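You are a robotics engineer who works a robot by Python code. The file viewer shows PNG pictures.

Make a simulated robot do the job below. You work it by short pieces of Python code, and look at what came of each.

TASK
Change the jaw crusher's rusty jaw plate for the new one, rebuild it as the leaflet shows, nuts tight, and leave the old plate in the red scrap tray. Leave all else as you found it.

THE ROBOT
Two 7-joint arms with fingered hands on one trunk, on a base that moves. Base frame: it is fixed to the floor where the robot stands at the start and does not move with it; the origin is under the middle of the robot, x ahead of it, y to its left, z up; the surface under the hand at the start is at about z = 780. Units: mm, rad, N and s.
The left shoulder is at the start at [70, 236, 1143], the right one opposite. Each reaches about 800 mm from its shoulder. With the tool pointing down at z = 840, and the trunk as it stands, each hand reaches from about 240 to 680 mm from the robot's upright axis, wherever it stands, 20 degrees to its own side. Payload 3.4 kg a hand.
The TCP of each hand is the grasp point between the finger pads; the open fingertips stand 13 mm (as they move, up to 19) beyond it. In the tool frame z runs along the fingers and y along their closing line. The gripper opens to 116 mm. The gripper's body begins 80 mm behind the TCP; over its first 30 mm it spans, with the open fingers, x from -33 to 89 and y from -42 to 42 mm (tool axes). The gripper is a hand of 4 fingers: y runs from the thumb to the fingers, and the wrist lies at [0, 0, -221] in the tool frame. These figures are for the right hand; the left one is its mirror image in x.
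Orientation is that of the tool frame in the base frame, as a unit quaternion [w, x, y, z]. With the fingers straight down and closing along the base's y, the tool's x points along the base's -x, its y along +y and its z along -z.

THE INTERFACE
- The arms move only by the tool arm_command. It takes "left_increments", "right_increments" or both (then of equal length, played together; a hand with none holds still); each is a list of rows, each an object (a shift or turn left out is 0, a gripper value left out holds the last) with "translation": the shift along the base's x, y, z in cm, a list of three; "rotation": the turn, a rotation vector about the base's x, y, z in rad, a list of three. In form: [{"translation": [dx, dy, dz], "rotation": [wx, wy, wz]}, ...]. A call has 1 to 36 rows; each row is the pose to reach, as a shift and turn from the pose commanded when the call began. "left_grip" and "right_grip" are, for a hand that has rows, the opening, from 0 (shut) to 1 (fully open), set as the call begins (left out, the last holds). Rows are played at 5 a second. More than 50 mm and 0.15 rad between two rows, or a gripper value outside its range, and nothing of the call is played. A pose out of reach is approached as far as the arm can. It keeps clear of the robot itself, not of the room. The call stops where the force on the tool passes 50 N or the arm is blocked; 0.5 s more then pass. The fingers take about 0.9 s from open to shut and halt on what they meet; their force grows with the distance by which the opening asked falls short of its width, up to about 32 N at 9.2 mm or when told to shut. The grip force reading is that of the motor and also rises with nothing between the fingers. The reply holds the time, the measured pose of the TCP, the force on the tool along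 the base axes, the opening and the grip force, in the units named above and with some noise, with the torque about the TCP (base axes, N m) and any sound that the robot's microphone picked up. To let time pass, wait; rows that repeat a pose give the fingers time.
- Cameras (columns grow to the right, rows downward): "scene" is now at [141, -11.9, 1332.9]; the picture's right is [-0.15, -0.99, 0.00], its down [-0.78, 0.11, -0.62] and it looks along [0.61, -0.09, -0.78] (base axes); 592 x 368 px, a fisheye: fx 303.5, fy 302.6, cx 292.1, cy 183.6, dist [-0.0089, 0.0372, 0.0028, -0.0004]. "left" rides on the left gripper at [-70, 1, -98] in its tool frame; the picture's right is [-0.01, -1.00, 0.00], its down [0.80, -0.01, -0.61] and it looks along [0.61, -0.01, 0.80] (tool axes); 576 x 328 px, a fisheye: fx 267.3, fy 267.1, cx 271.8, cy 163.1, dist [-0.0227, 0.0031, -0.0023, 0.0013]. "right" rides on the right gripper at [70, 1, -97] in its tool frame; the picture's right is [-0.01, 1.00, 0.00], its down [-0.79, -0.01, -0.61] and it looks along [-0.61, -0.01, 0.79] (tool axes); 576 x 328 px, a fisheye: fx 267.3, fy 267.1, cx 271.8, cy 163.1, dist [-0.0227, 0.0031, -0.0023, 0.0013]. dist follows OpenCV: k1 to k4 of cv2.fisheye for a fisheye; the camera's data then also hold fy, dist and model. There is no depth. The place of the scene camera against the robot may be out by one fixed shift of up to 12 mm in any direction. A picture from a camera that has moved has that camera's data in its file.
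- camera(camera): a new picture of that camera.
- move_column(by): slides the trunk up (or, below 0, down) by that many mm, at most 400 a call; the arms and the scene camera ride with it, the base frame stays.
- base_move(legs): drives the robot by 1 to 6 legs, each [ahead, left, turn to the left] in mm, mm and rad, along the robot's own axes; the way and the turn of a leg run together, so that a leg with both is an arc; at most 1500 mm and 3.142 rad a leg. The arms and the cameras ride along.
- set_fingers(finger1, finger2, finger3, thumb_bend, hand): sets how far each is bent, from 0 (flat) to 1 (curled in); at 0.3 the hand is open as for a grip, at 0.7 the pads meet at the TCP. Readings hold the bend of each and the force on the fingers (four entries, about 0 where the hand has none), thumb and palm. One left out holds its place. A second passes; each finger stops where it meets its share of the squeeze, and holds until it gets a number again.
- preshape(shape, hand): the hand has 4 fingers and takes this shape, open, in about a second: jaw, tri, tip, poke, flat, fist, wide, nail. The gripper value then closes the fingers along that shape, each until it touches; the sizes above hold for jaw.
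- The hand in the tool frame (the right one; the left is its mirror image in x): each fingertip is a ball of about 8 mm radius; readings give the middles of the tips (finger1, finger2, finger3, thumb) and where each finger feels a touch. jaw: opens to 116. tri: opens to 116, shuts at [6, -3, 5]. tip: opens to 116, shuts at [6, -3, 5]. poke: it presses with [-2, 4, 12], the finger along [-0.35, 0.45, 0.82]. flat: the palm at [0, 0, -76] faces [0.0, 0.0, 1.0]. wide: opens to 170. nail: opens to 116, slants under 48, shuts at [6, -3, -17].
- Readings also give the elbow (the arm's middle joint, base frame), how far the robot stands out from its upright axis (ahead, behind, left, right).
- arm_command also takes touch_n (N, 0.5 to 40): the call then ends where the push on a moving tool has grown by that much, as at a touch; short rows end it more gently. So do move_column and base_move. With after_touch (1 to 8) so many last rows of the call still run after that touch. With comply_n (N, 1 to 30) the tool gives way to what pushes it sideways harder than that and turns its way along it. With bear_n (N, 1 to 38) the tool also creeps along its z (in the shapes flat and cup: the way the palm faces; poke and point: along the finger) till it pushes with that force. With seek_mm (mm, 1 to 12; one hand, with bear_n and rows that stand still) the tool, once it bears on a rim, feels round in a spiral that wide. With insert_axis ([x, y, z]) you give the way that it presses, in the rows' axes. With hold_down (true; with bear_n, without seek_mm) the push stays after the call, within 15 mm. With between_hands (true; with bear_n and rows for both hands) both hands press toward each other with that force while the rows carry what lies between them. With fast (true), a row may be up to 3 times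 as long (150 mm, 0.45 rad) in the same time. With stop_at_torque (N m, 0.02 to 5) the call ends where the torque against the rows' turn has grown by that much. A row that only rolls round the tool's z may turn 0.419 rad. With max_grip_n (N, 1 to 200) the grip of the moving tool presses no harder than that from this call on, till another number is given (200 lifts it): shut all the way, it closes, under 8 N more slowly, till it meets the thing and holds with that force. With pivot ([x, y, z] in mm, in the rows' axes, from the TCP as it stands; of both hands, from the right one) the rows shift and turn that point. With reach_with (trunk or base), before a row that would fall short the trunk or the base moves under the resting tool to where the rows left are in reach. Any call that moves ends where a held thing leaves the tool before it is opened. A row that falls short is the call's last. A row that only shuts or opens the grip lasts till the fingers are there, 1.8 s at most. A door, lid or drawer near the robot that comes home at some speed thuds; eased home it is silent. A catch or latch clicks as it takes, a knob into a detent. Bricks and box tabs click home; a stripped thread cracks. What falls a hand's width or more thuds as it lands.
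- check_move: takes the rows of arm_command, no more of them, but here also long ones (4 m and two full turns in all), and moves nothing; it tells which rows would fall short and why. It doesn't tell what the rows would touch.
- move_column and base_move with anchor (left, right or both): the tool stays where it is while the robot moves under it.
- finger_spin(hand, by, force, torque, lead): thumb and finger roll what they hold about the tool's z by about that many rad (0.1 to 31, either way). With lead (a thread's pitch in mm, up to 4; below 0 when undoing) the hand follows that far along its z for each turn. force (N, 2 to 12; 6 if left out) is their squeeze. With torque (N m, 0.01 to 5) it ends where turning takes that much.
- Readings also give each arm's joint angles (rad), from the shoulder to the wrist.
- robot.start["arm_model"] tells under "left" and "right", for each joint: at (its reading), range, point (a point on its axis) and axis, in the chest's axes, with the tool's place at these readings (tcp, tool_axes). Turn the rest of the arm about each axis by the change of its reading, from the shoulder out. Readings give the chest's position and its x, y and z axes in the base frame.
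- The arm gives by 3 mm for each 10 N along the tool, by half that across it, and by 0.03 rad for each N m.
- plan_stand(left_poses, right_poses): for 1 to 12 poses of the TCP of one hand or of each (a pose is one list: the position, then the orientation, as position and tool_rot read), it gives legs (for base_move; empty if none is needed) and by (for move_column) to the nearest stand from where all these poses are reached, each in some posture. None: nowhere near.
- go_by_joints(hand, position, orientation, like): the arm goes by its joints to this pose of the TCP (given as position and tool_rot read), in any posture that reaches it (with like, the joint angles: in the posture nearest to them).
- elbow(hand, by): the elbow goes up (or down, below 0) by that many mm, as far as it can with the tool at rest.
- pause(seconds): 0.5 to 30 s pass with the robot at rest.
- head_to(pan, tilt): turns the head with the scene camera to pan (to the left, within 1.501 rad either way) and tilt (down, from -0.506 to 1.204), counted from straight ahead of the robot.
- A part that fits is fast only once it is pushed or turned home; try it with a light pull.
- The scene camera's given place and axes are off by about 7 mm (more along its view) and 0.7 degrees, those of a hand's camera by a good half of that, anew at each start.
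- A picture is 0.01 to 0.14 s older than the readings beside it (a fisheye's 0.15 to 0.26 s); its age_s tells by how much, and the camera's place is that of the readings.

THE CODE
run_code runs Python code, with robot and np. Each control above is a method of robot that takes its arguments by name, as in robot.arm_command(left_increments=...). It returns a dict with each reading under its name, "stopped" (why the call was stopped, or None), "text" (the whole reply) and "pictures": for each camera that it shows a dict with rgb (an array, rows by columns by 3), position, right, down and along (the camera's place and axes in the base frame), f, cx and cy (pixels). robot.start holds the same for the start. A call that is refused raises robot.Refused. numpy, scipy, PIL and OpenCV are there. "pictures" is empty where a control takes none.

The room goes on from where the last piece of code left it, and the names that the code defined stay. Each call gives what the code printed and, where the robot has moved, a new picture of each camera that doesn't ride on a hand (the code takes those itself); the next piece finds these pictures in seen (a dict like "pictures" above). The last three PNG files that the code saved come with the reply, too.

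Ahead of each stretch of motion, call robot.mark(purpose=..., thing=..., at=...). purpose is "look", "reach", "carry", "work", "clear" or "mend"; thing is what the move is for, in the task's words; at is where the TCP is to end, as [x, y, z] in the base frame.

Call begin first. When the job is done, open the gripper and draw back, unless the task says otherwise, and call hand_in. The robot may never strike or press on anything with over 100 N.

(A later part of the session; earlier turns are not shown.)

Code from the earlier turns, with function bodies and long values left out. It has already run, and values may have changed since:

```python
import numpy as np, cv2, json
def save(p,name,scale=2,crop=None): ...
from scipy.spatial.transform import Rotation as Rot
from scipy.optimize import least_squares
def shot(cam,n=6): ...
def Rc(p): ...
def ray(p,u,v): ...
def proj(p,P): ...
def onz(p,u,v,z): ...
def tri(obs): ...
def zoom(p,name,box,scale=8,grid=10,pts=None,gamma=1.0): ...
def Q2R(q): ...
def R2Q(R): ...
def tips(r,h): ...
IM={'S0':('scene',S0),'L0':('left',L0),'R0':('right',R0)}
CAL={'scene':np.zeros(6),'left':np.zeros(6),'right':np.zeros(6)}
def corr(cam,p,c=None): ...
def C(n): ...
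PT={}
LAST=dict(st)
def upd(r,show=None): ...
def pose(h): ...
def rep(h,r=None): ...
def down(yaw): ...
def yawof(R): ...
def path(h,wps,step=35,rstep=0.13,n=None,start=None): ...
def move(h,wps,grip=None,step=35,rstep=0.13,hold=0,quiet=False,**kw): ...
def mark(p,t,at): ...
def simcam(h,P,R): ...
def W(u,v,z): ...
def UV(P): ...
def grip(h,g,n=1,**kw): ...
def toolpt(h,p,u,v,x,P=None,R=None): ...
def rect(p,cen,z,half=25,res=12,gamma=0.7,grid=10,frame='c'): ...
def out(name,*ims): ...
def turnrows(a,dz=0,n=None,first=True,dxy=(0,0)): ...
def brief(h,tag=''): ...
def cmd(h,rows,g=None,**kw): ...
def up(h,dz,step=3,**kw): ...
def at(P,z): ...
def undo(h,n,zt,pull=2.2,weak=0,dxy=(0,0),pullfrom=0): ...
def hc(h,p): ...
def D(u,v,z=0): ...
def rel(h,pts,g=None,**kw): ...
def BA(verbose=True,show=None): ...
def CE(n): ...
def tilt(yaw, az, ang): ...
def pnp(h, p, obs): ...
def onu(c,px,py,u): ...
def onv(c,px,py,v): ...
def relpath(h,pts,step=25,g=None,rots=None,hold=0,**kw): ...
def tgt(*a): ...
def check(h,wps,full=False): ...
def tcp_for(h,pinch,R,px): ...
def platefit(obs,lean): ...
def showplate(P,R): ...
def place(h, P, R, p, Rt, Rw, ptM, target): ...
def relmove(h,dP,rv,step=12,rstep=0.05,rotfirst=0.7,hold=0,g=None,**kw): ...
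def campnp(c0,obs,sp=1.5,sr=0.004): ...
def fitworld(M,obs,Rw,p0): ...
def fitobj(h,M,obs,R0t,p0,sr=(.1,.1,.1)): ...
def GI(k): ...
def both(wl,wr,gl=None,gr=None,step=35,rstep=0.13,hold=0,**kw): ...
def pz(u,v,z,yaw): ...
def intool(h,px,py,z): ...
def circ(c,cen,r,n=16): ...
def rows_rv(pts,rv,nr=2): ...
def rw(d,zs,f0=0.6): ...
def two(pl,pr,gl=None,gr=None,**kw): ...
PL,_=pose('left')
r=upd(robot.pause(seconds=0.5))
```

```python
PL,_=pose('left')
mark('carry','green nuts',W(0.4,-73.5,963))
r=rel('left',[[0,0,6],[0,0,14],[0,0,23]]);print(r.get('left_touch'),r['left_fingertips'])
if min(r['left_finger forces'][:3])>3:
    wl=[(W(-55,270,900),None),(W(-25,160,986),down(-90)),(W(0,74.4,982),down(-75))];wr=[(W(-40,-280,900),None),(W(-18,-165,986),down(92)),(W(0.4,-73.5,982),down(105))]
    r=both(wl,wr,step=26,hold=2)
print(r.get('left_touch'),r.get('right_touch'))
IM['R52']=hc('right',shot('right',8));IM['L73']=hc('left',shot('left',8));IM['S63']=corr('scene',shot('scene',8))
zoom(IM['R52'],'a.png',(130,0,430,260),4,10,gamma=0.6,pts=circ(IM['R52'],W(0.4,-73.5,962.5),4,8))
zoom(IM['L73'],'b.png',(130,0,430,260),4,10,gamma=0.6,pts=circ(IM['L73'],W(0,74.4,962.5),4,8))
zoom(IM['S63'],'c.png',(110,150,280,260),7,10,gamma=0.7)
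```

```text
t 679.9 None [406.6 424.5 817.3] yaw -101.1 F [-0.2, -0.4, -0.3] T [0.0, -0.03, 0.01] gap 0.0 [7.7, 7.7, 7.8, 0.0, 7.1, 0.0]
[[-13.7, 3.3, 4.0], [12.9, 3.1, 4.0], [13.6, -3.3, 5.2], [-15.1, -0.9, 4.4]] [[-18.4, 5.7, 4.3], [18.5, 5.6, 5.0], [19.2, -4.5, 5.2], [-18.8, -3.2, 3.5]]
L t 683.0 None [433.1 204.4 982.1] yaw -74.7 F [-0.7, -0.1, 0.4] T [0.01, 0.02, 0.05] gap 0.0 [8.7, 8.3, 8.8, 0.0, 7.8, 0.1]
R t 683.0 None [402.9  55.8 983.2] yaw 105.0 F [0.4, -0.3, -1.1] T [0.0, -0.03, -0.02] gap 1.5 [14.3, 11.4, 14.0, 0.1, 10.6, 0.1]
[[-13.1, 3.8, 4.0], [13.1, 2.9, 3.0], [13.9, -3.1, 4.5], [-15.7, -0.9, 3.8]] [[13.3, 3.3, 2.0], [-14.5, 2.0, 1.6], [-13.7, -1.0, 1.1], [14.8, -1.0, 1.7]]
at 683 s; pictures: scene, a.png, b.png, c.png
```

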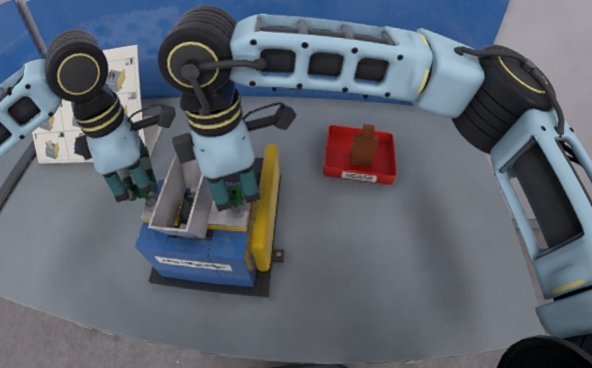

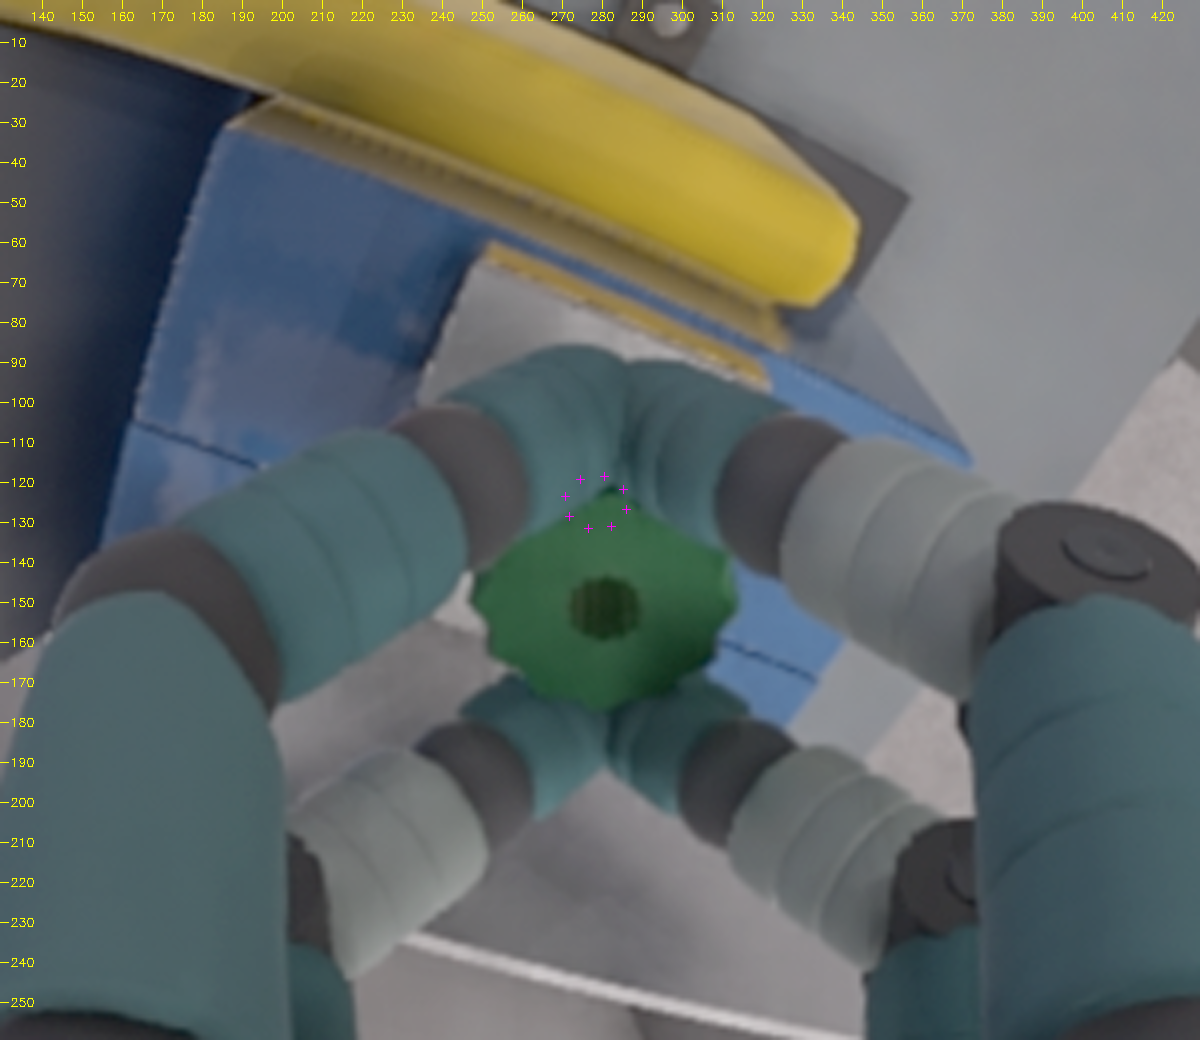

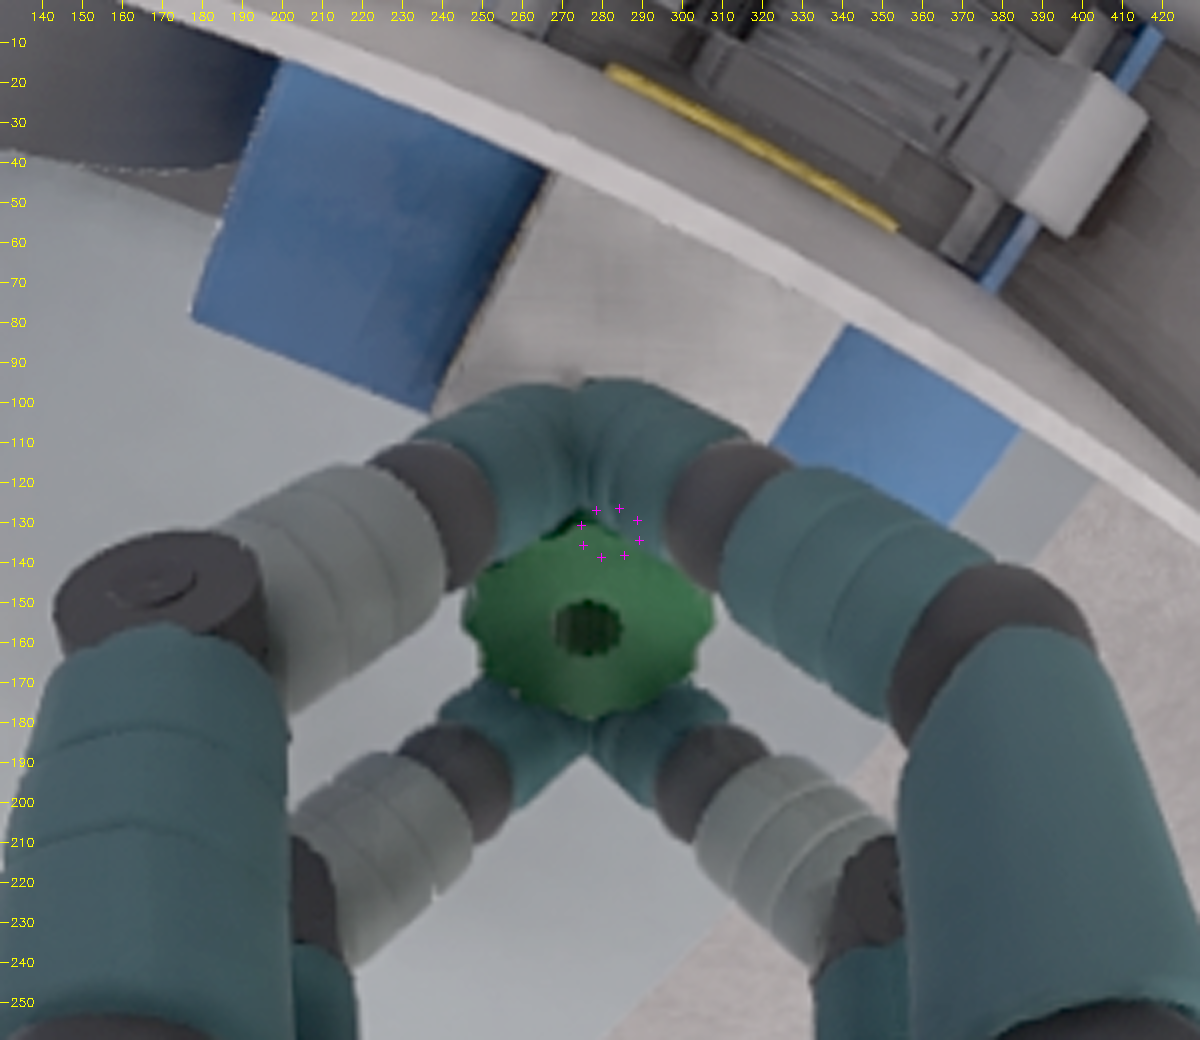

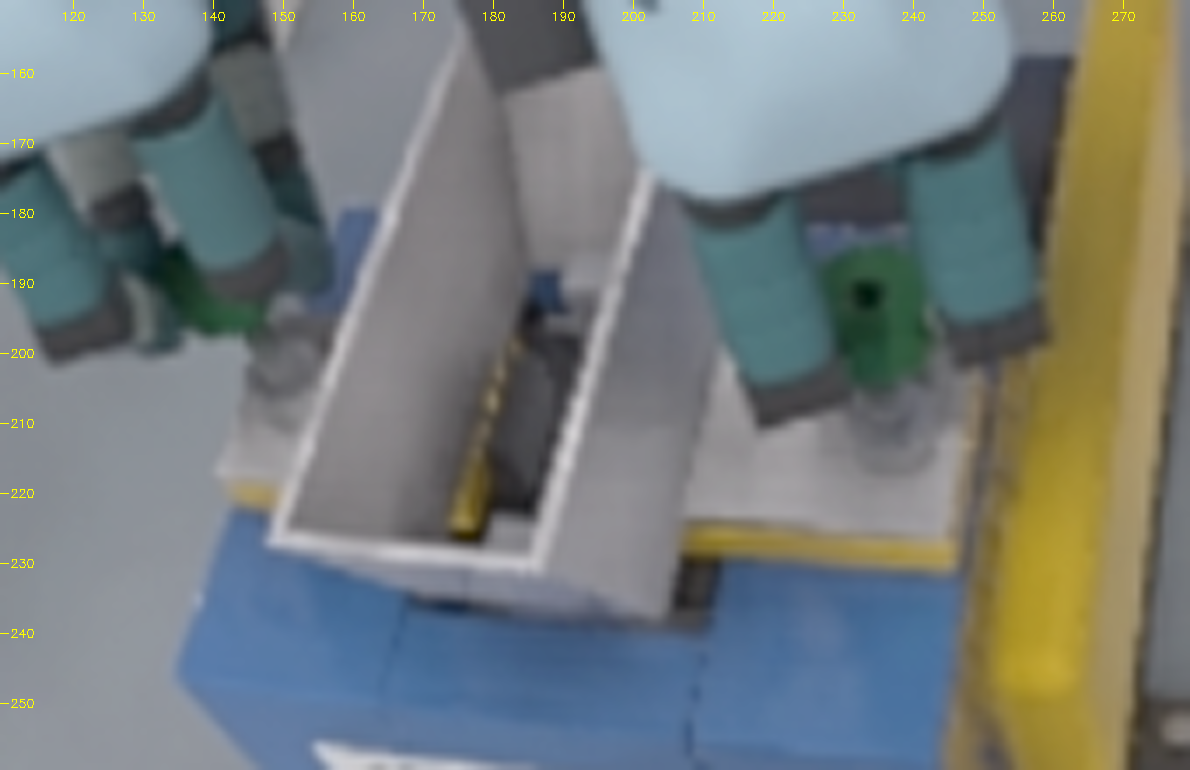

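```python
def pnpl(h,pts,lines):
    P0,R0_=pose(h)
    def f(x):
        c=simcam(h,P0+x[:3],Rot.from_rotvec(x[3:]).as_matrix()@R0_)
        a=[(proj(c,PT[k] if isinstance(k,str) else k)-[u,v])/0.6 for k,u,v in pts]
        b=[(UV(onz(c,px,py,z))[ax]-val)/0.4 for px,py,ax,val,z in lines]
        return np.r_[np.concatenate(a) if a else [],b,x[:3]/2,x[3:]/0.005]
    s=least_squares(f,np.zeros(6));print('res',np.round(s.fun[:-6],1),'d',s.x[:3],np.degrees(s.x[3:]))
    return P0+s.x[:3],Rot.from_rotvec(s.x[3:]).as_matrix()@R0_
Pr,Rr=pnpl('right',[('blueFR',185.7,31),('blueNR',372.7,115.3),(W(69.3,-35.9,919.3),162.7,105),(W(-68.7,-36.2,919.3),334,169.3)],[])
Pl,Rl=pnpl('left',[('blueFL',177,78.7)],[(237,102.7,1,92.2,919.3),(384,106.5,0,-68.6,919.3),(366.5,130,0,-68.6,919.3),(199.5,14.5,0,69.5,919.3)])
for z in (-2,-1,0):
    print(z,'R',UV(Pr+Rr@intool('right',280.6,151.5,z)).round(1),intool('right',280.6,151.5,z),'L',UV(Pl+Rl@intool('left',276.3,156.4,z)).round(1),intool('left',276.3,156.4,z))
print(UV(Pr),UV(Pl))
zoom(IM['L73'],'a.png',(165,60,250,115),10,5,gamma=0.6);zoom(IM['L73'],'b.png',(330,5,430,140),7,10,gamma=0.6,pts=[proj(simcam('left',Pl,Rl),PT[k]) for k in ['rNR','rNL','rFR','rFL','kLN','chNL']])
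```

```text
res [ 0.1 -0.   0.8 -0.5  0.5 -0.1 -1.3  0.5] d [-0.5 -0.9 -1.2] [-0.   0.1 -0.2]
res [-1.3 -0.7 -0.5  0.2 -0.2  1.5] d [0.  2.3 0.5] [ 0.1 -0.  -0.3]
-2 R [ -0.4 -74.2 984. ] [-1.8  0.5 -2. ] L [  2.7  77.8 984.6] [-1.6 -0.  -2. ]
-1 R [ -0.7 -73.6 983. ] [-2.5  0.5 -1. ] L [  2.4  78.4 983.6] [-0.9 -0.  -1. ]
0 R [ -1.1 -73.  982. ] [-3.2  0.6  0. ] L [  2.   79.1 982.6] [-0.1 -0.1  0. ]
[  0.9 -75.7 982. ] [  2.1  79.2 982.6]
at 683 s; pictures: a.png, b.png
```

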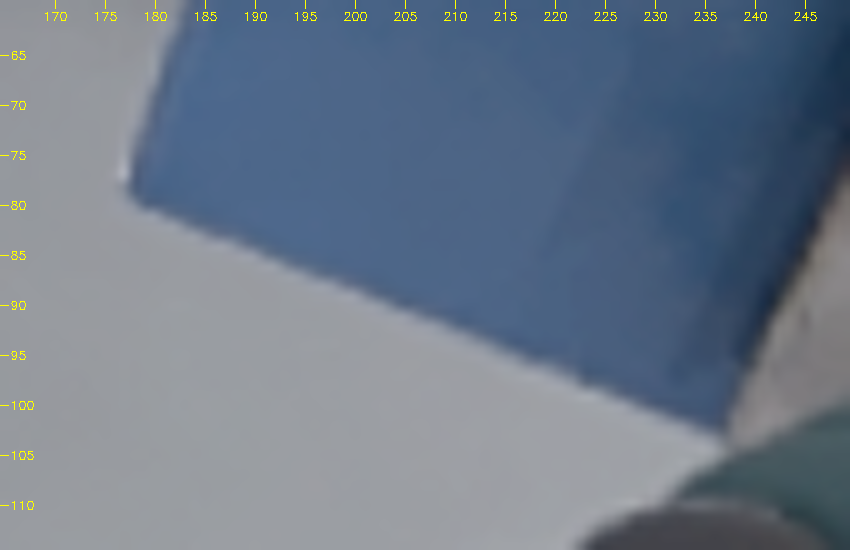

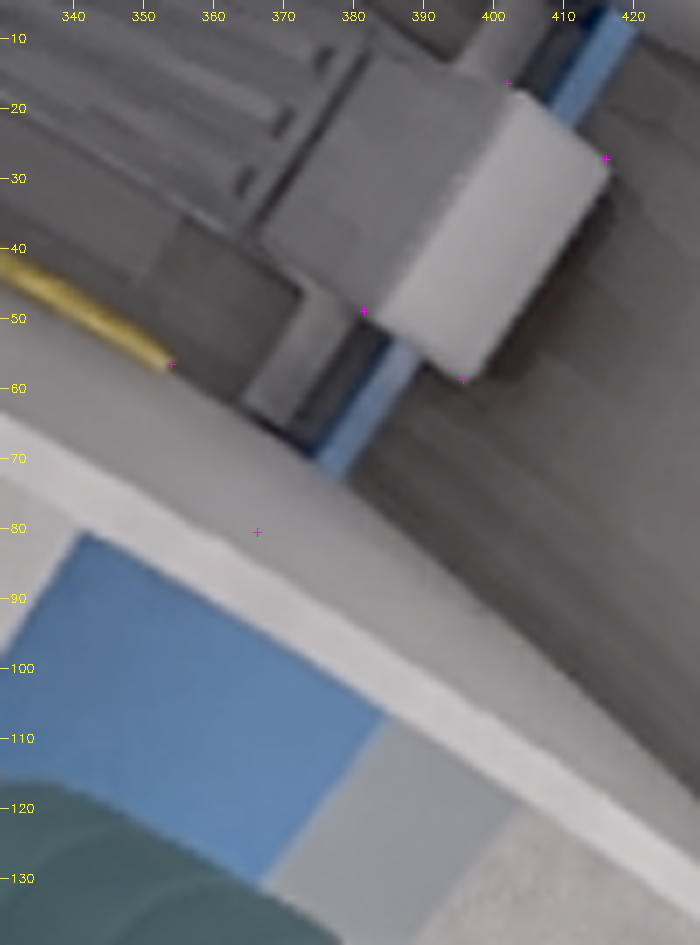

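```python
zoom(IM['R52'],'a.png',(240,112,322,185),12,5,gamma=0.5);zoom(IM['L73'],'b.png',(236,117,318,190),12,5,gamma=0.5)
dia=lambda h,x0,x1,y,z:np.linalg.norm(intool(h,x0,y,z)-intool(h,x1,y,z)).round(2)
print('table L',dia('left',251.3,302,118.3,34.8),'R',dia('right',250.3,301.7,112,32.8)/np.cos(np.radians(13)))
for z in (-5,-4,-3,-2,-1,0,1): print(z,dia('left',245,307.8,155,z),dia('right',247.3,313.8,150,z),intool('right',280.6,151.5,z),intool('left',276.3,156.4,z))
print(CAL)
```

```text
table L 29.2 R 29.04440625055298
-5 28.04 28.67 [ 0.3  0.4 -5. ] [-3.8  0.1 -5. ]
-4 28.33 28.98 [-0.4  0.4 -4. ] [-3.1  0.1 -4. ]
-3 28.63 29.28 [-1.1  0.5 -3. ] [-2.3  0.  -3. ]
-2 28.92 29.59 [-1.8  0.5 -2. ] [-1.6 -0.  -2. ]
-1 29.21 29.89 [-2.5  0.5 -1. ] [-0.9 -0.  -1. ]
0 29.5 30.2 [-3.2  0.6  0. ] [-0.1 -0.1  0. ]
1 29.79 30.5 [-3.9  0.6  1. ] [ 0.6 -0.1  1. ]
{'scene': array([-17.6,   0.9,   0.2,  -0. ,  -0. ,  -0. ]), 'left': array([-2.1,  0.1, -5.2, -0. ,  0. , -0. ]), 'right': array([-3.6,  2.9,  1.1, -0. ,  0. , -0. ])}
at 683 s; pictures: a.png, b.png
```

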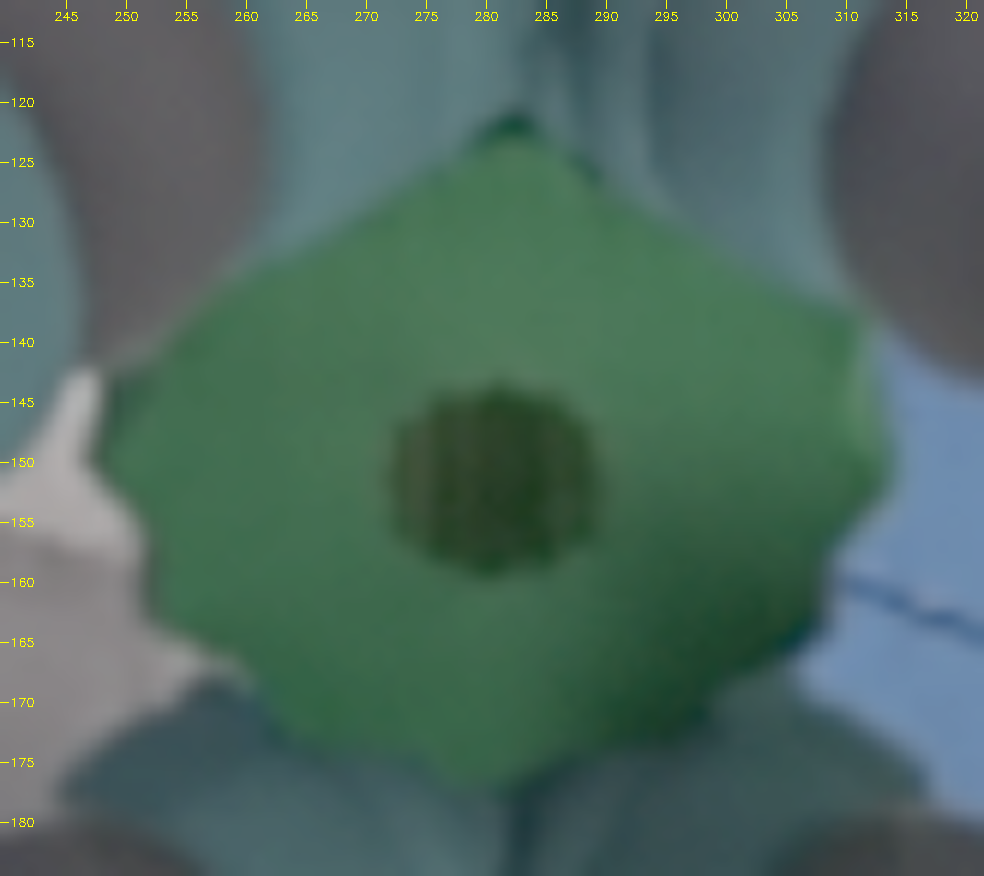

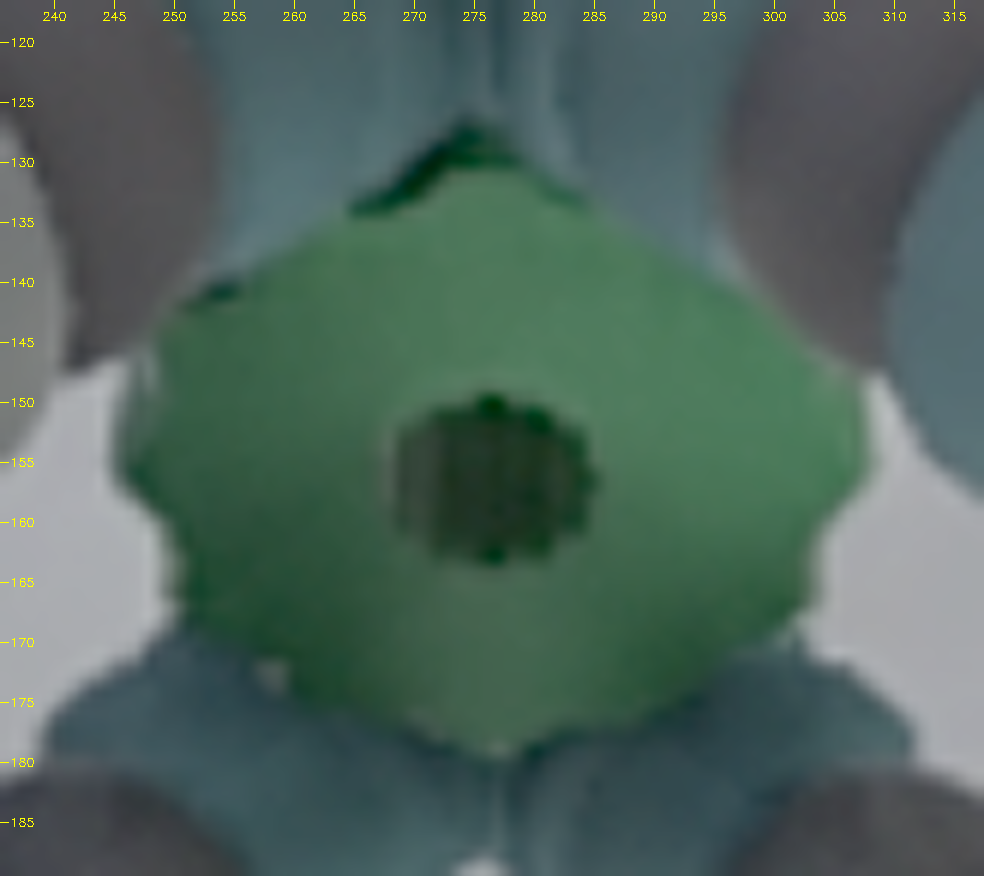

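```python
dl=D(-2.3,-4.1);dr=D(0.2,1.9)
zl=[0.5,2,3.5,5,6.5,8,10,13,15.5,17.5,19,20.5];zr=[z+min(2.2,z) for z in zl]
r=upd(robot.arm_command(left_increments=rw(dl,zl),right_increments=rw(dr,zr),touch_n=2.5));brief('left');brief('right')
IM['R53']=hc('right',shot('right',8));IM['L74']=hc('left',shot('left',8))
zoom(IM['R53'],'a.png',(130,0,430,260),4,10,gamma=0.6)
zoom(IM['L74'],'b.png',(130,0,430,260),4,10,gamma=0.6)
```

```text
t 684.8 stopped in row 7 (right hand): the force on the tool changed by as much as was asked; the commanded pose now lies on the row's line, as far along as the tool got [429.3 197.8 975.8] yaw -74.7 F [0.0, -0.2, 0.1] T [0.0, 0.0, -0.01] gap 0.0 [9.1, 8.1, 9.3, 0.0, 7.5, 0.0]
 t 684.8 stopped in row 7 (right hand): the force on the tool changed by as much as was asked; the commanded pose now lies on the row's line, as far along as the tool got [403.5  58.7 975.6] yaw 105.0 F [-0.2, 0.2, 0.2] T [0.01, -0.01, -0.01] gap 1.2 [17.1, 13.5, 15.4, 0.0, 11.5, 0.0]
at 685 s; pictures: scene, a.png, b.png
```

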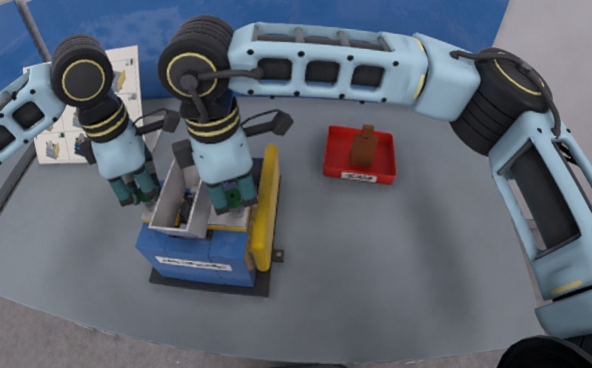

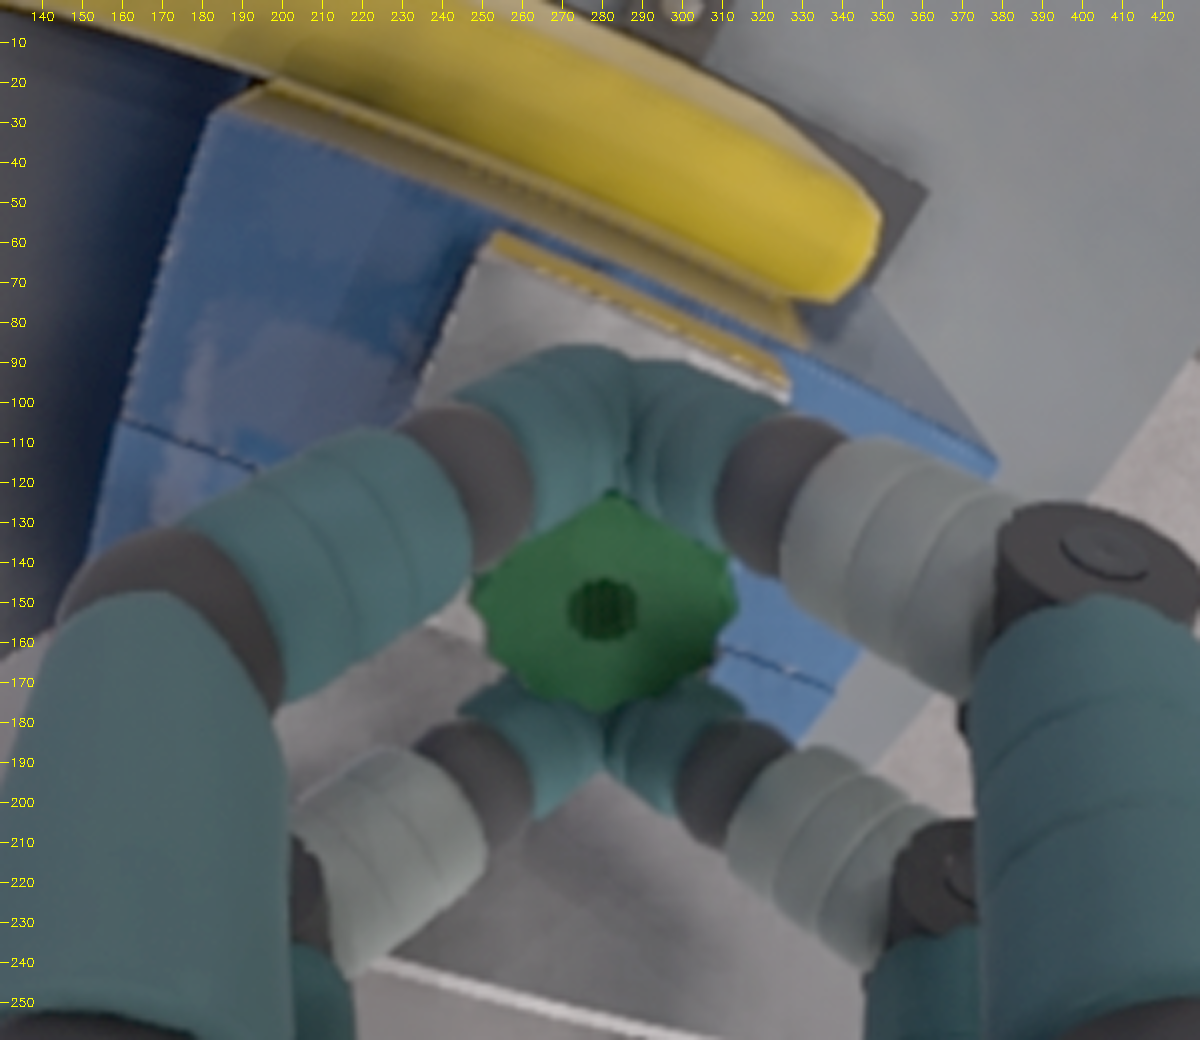

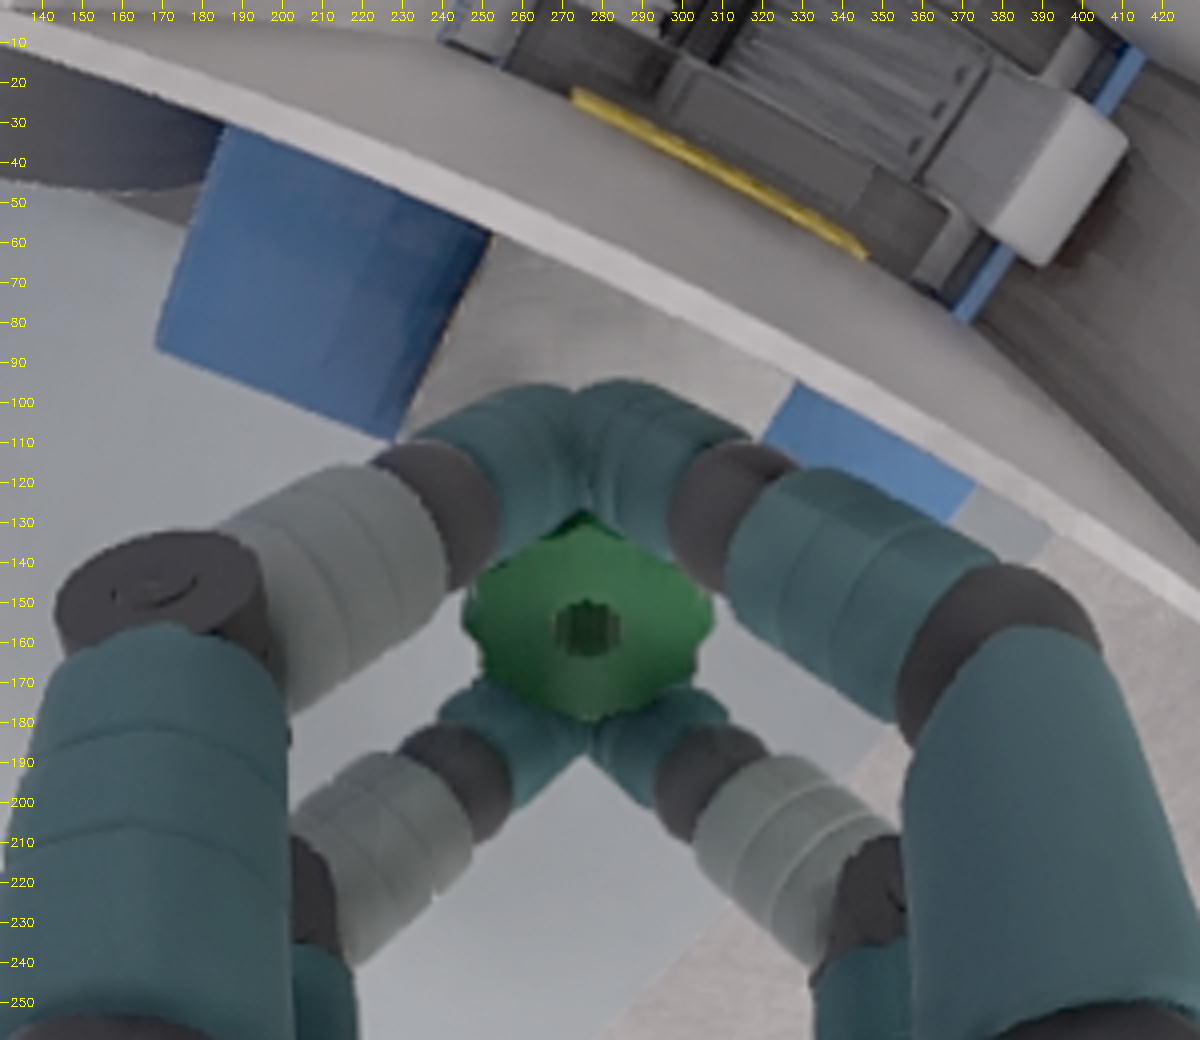

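```python
Pr,Rr=pnpl('right',[('blueFR',182.3,27.7),('blueNR',379.3,115.7),(W(69.3,-35.9,919.3),160,104.5),(W(-68.7,-36.2,919.3),338,172)],[])
Pl,Rl=pnpl('left',[('blueFL',168,85.7),('kLN',346.3,63.3)],[(228,110,1,92.2,919.3),(373,120.5,0,-68.6,919.3),(366.5,129.5,0,-68.6,919.3),(186,30.5,0,69.5,919.3)])
print('R',UV(Pr+Rr@intool('right',280.1,151.8,-3.7)).round(1),'L',UV(Pl+Rl@intool('left',276.5,156.4,-0.8)).round(1))
# reference: where the flange hole / stud lay against the same housing points in earlier pictures
zoom(GI('R5'),'a.png',(130,0,430,260),4,10,gamma=0.6)
zoom(GI('R1'),'b.png',(130,0,430,260),4,10,gamma=0.6)
```

```text
res [ 1.1 -0.7  0.2 -0.3 -0.4  0.9 -1.1  0.1] d [-1.  -0.2 -1.4] [ 0.1 -0.  -0.3]
res [-1.1 -0.2  0.6  0.2 -0.5  0.1 -0.6  1. ] d [-0.7  4.1  2.2] [ 0.1 -0.1 -0.1]
R [ -0.3 -71.5 977.9] L [ -1.3  73.  978.8]
at 685 s; pictures: a.png, b.png
```

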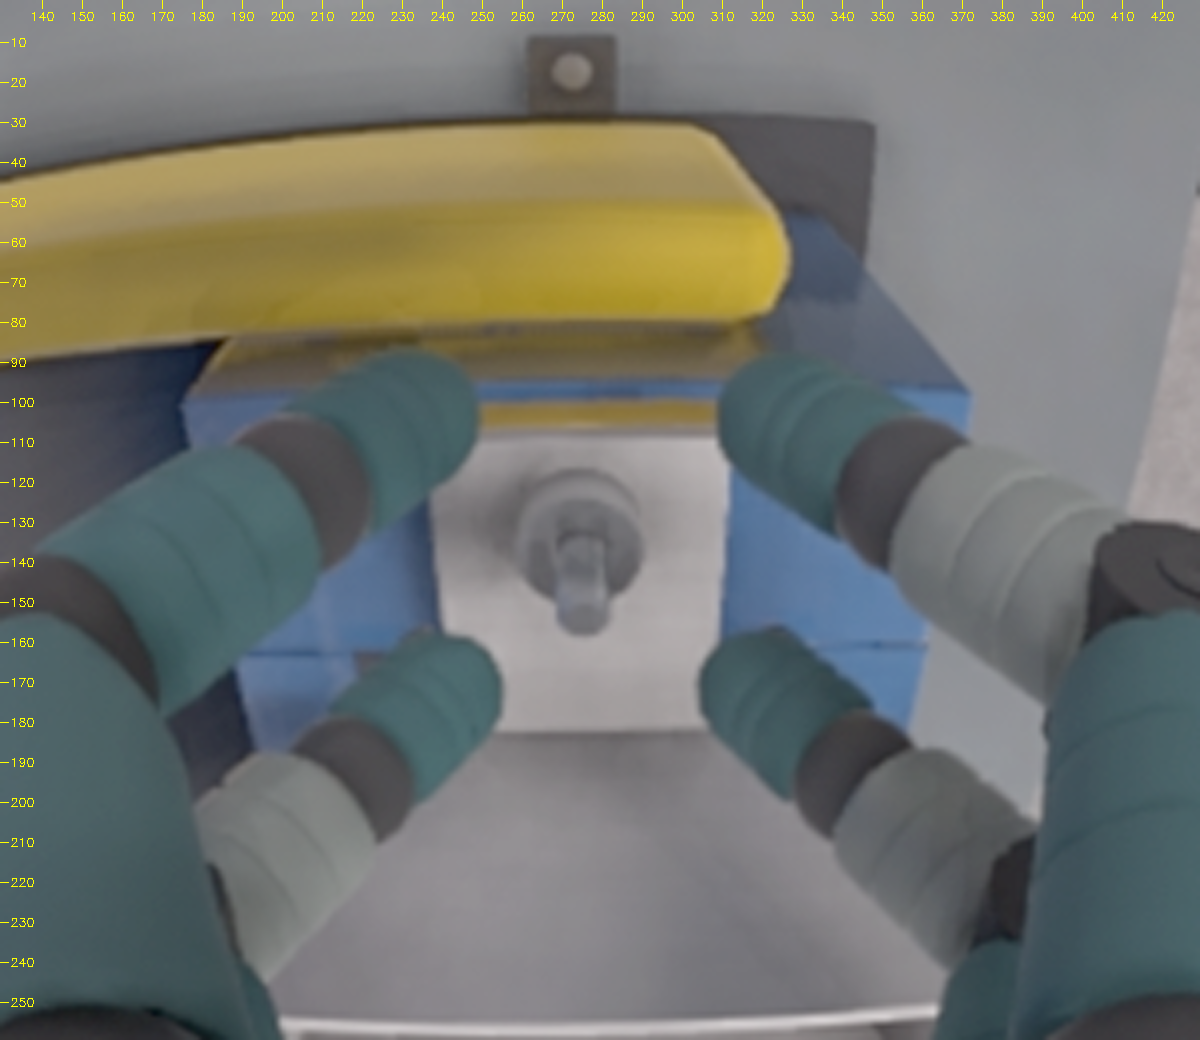

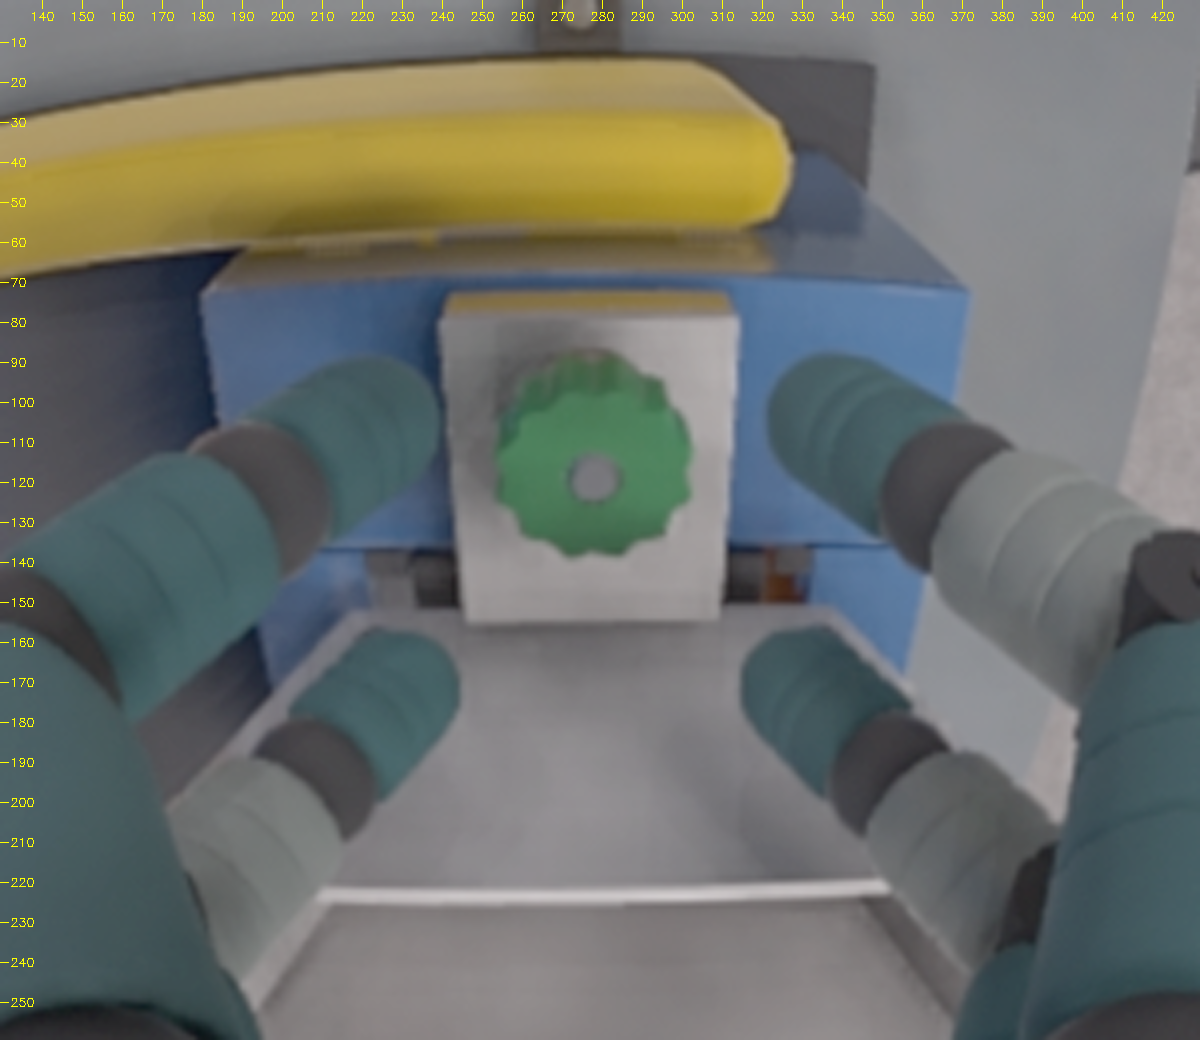

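```python
def pnp0(h,P0,R0_,pts):
    def f(x):
        c=simcam(h,P0+x[:3],Rot.from_rotvec(x[3:]).as_matrix()@R0_)
        return np.r_[np.concatenate([(proj(c,PT[k] if isinstance(k,str) else k)-[u,v])/0.6 for k,u,v in pts]),x[:3]/4,x[3:]/0.005]
    s=least_squares(f,np.zeros(6));print('res',np.round(s.fun[:-6],1),'d',s.x[:3],np.degrees(s.x[3:]))
    return simcam(h,P0+s.x[:3],Rot.from_rotvec(s.x[3:]).as_matrix()@R0_)
SF,SN=W(69.3,-35.9,919.3),W(-68.7,-36.2,919.3)
c=pnp0('right',W(0,-93,986),down(79),[('blueFR',174.7,99.5),('blueNR',372.3,97.3),(SF,188.7,162.7),(SN,361,160.7)]);print(UV(onz(c,275.3,153.5,962.5)))
c=pnp0('right',W(0,-80,1000),down(79),[('blueFR',179.7,72.7),('blueNR',372,72),(SN,362,135.7)]);print(UV(onz(c,278,119.7,962.5)))
```

```text
res [ 0.2  0.   0.9  0.3 -0.2 -0.1 -0.9 -0.4] d [-1.7 -1.4 -1.4] [-0.1  0.  -0.2]
[  0.2 -74.6 962.5]
res [ 0.2  0.1  0.5 -0.5 -0.8  0.4] d [ 0.6  0.1 -1.9] [-0.   0.  -0.1]
[  0.4 -73.7 962.5]
at 685 s; pictures: none, as the robot has not moved
```

```python
d=D(0.5,-2.2)
r=rel('right',[d*0.7+[0,0,0.7],d+[0,0,0.5]]+[d+[0,0,-z] for z in (0.5,1.5,3,5,8,10.5,12.5,14,15.5)],touch_n=3)
d=D(1.1,1.2)
r=rel('left',[d*0.7+[0,0,0.3],d+[0,0,0]]+[d+[0,0,-z] for z in (1,2,3.5,5.5,8,10.5,12.5,14,15.5)],touch_n=3)
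IM['R54']=hc('right',shot('right',8));IM['L75']=hc('left',shot('left',8))
zoom(IM['R54'],'a.png',(130,0,430,260),4,10,gamma=0.6)
zoom(IM['L75'],'b.png',(130,0,430,260),4,10,gamma=0.6)
```

```text
t 686.5 stopped in row 6 (right hand): the force on the tool changed by as much as was asked; the commanded pose now lies on the row's line, as far along as the tool got [404.9  56.8 976.4] yaw 104.8 F [0.4, 1.3, 3.4] T [0.06, 0.04, 0.02] gap 0.0 [17.4, 22.8, 0.0, 0.0, 11.5, 0.0]
 t 688.1 stopped in row 6 (left hand): the force on the tool changed by as much as was asked; the commanded pose now lies on the row's line, as far along as the tool got [431.  200.5 976.7] yaw -74.7 F [0.3, -0.2, 0.5] T [0.02, 0.02, -0.02] gap 0.0 [9.6, 8.3, 9.6, 0.0, 7.7, 0.0]
at 688 s; pictures: scene, a.png, b.png
```

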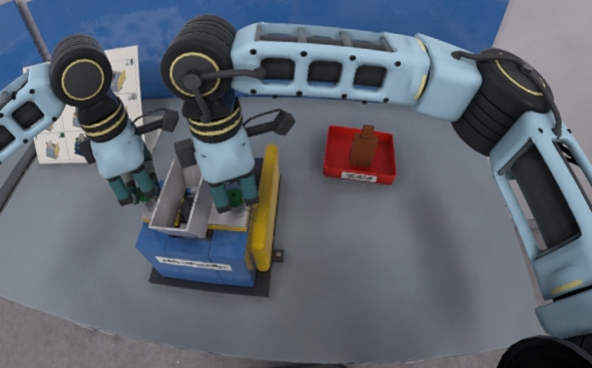

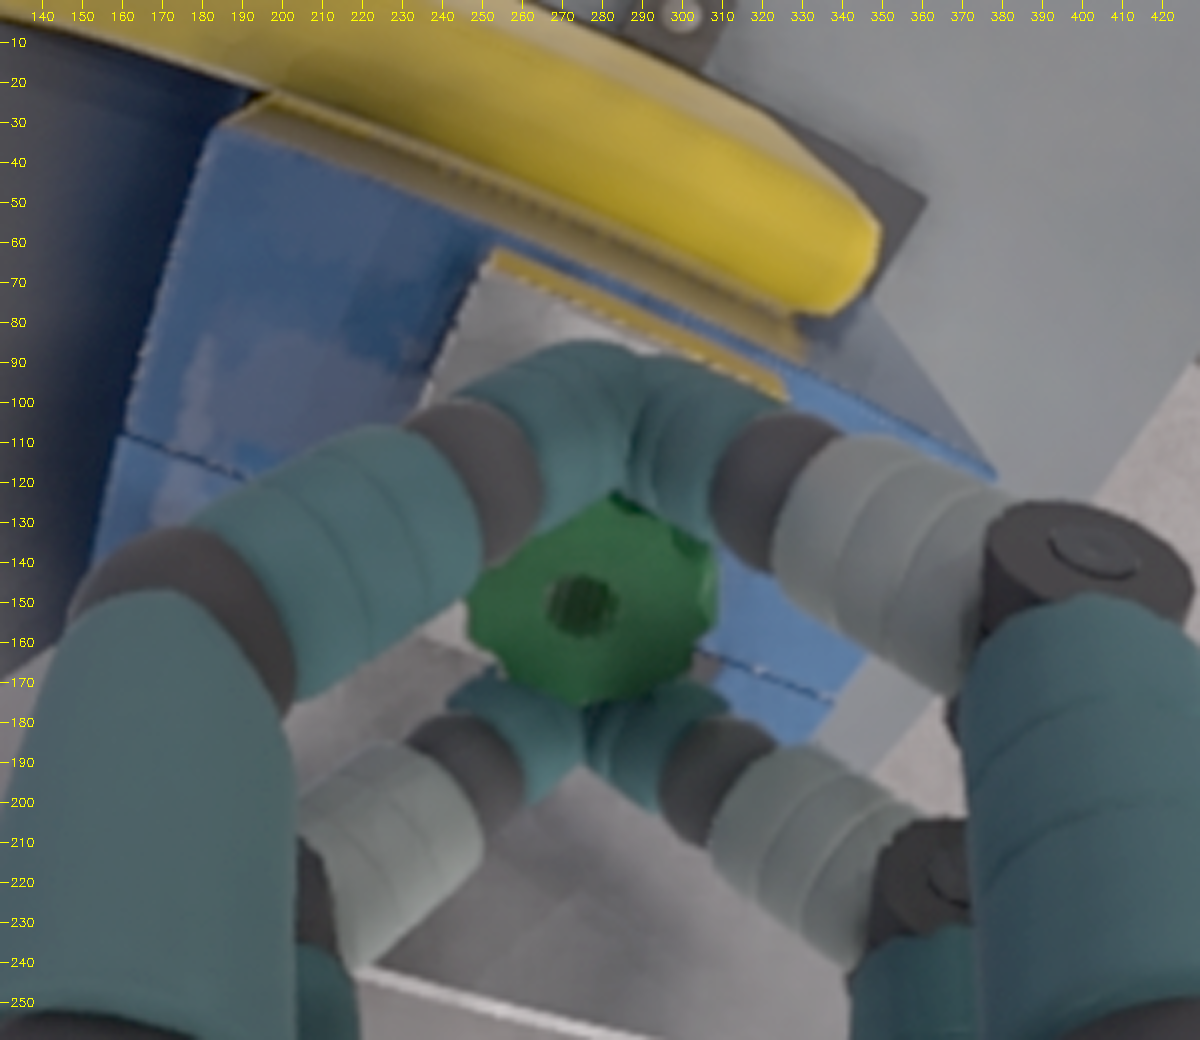

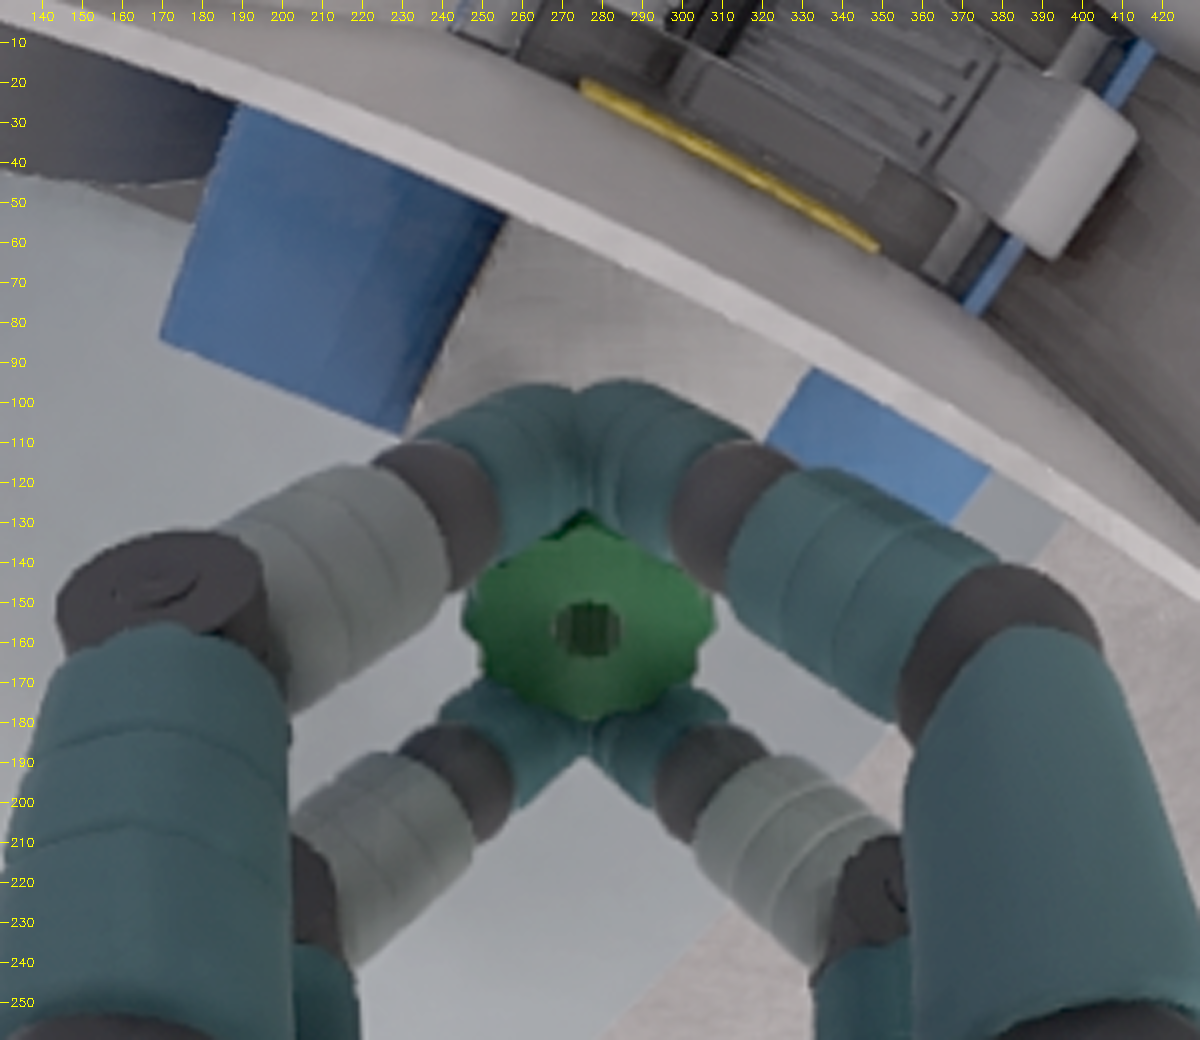

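```python
print(LAST['right_fingertips'],LAST.get('right_touch'),LAST['right_finger forces'])
IM['R54']=hc('right',shot('right',12));IM['S64']=corr('scene',shot('scene',12))
zoom(IM['R54'],'a.png',(238,112,320,185),12,5,gamma=0.5)
zoom(IM['S64'],'b.png',(215,178,255,222),22,5,gamma=0.6)
zoom(IM['R54'],'c.png',(150,15,400,185),5,10,gamma=0.6)
Pr,Rr=pnpl('right',[('blueFR',183,31.7),('blueNR',379,118.7),(SF,159.5,108),(SN,338,174)],[])
Pl,Rl=pnpl('left',[('blueFL',169,83.5),('kLN',349.3,61.3)],[(230.5,108.5,1,92.2,919.3),(377,116.3,0,-68.6,919.3),(367.5,129.5,0,-68.6,919.3),(189,25.5,0,69.5,919.3)])
print('R',UV(Pr).round(1),UV(Pr+Rr@intool('right',274.8,151,-3.7)).round(1),'L',UV(Pl+Rl@intool('left',276.5,156.6,-0.8)).round(1))
print('stud in right tool',Rr.T@(W(0.3,-74,962.5)-Pr),'left',Rl.T@(W(0,74.4,962.5)-Pl))
```

```text
[[19.5, 4.8, 2.7], [-19.2, 0.7, 2.6], [-18.3, -4.9, 3.6], [21.1, -0.1, 1.4]] [[14.1, 2.8, 3.8], [-16.6, -1.7, 2.0], None, [14.6, 0.0, 1.6]] [12.3, 23.2, 0.0, 0.0, 11.5, 0.0]
res [ 0.2 -1.2  0.1 -0.5  1.1  0.8 -1.4  0.8] d [-1.2 -0.5 -2.4] [ 0.1  0.1 -0.3]
res [-0.6 -0.   0.2  0.  -0.3  0.4 -0.6  0.8] d [-1.3  3.4  1. ] [ 0.1 -0.  -0.1]
R [  1.4 -73.9 973.7] [  3.2 -72.7 977.4] L [ -0.7  75.2 978.5]
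stud in right tool [-0.3  1.  11.2] left [-1.7  0.1 15.2]
at 688 s; pictures: a.png, b.png, c.png
```

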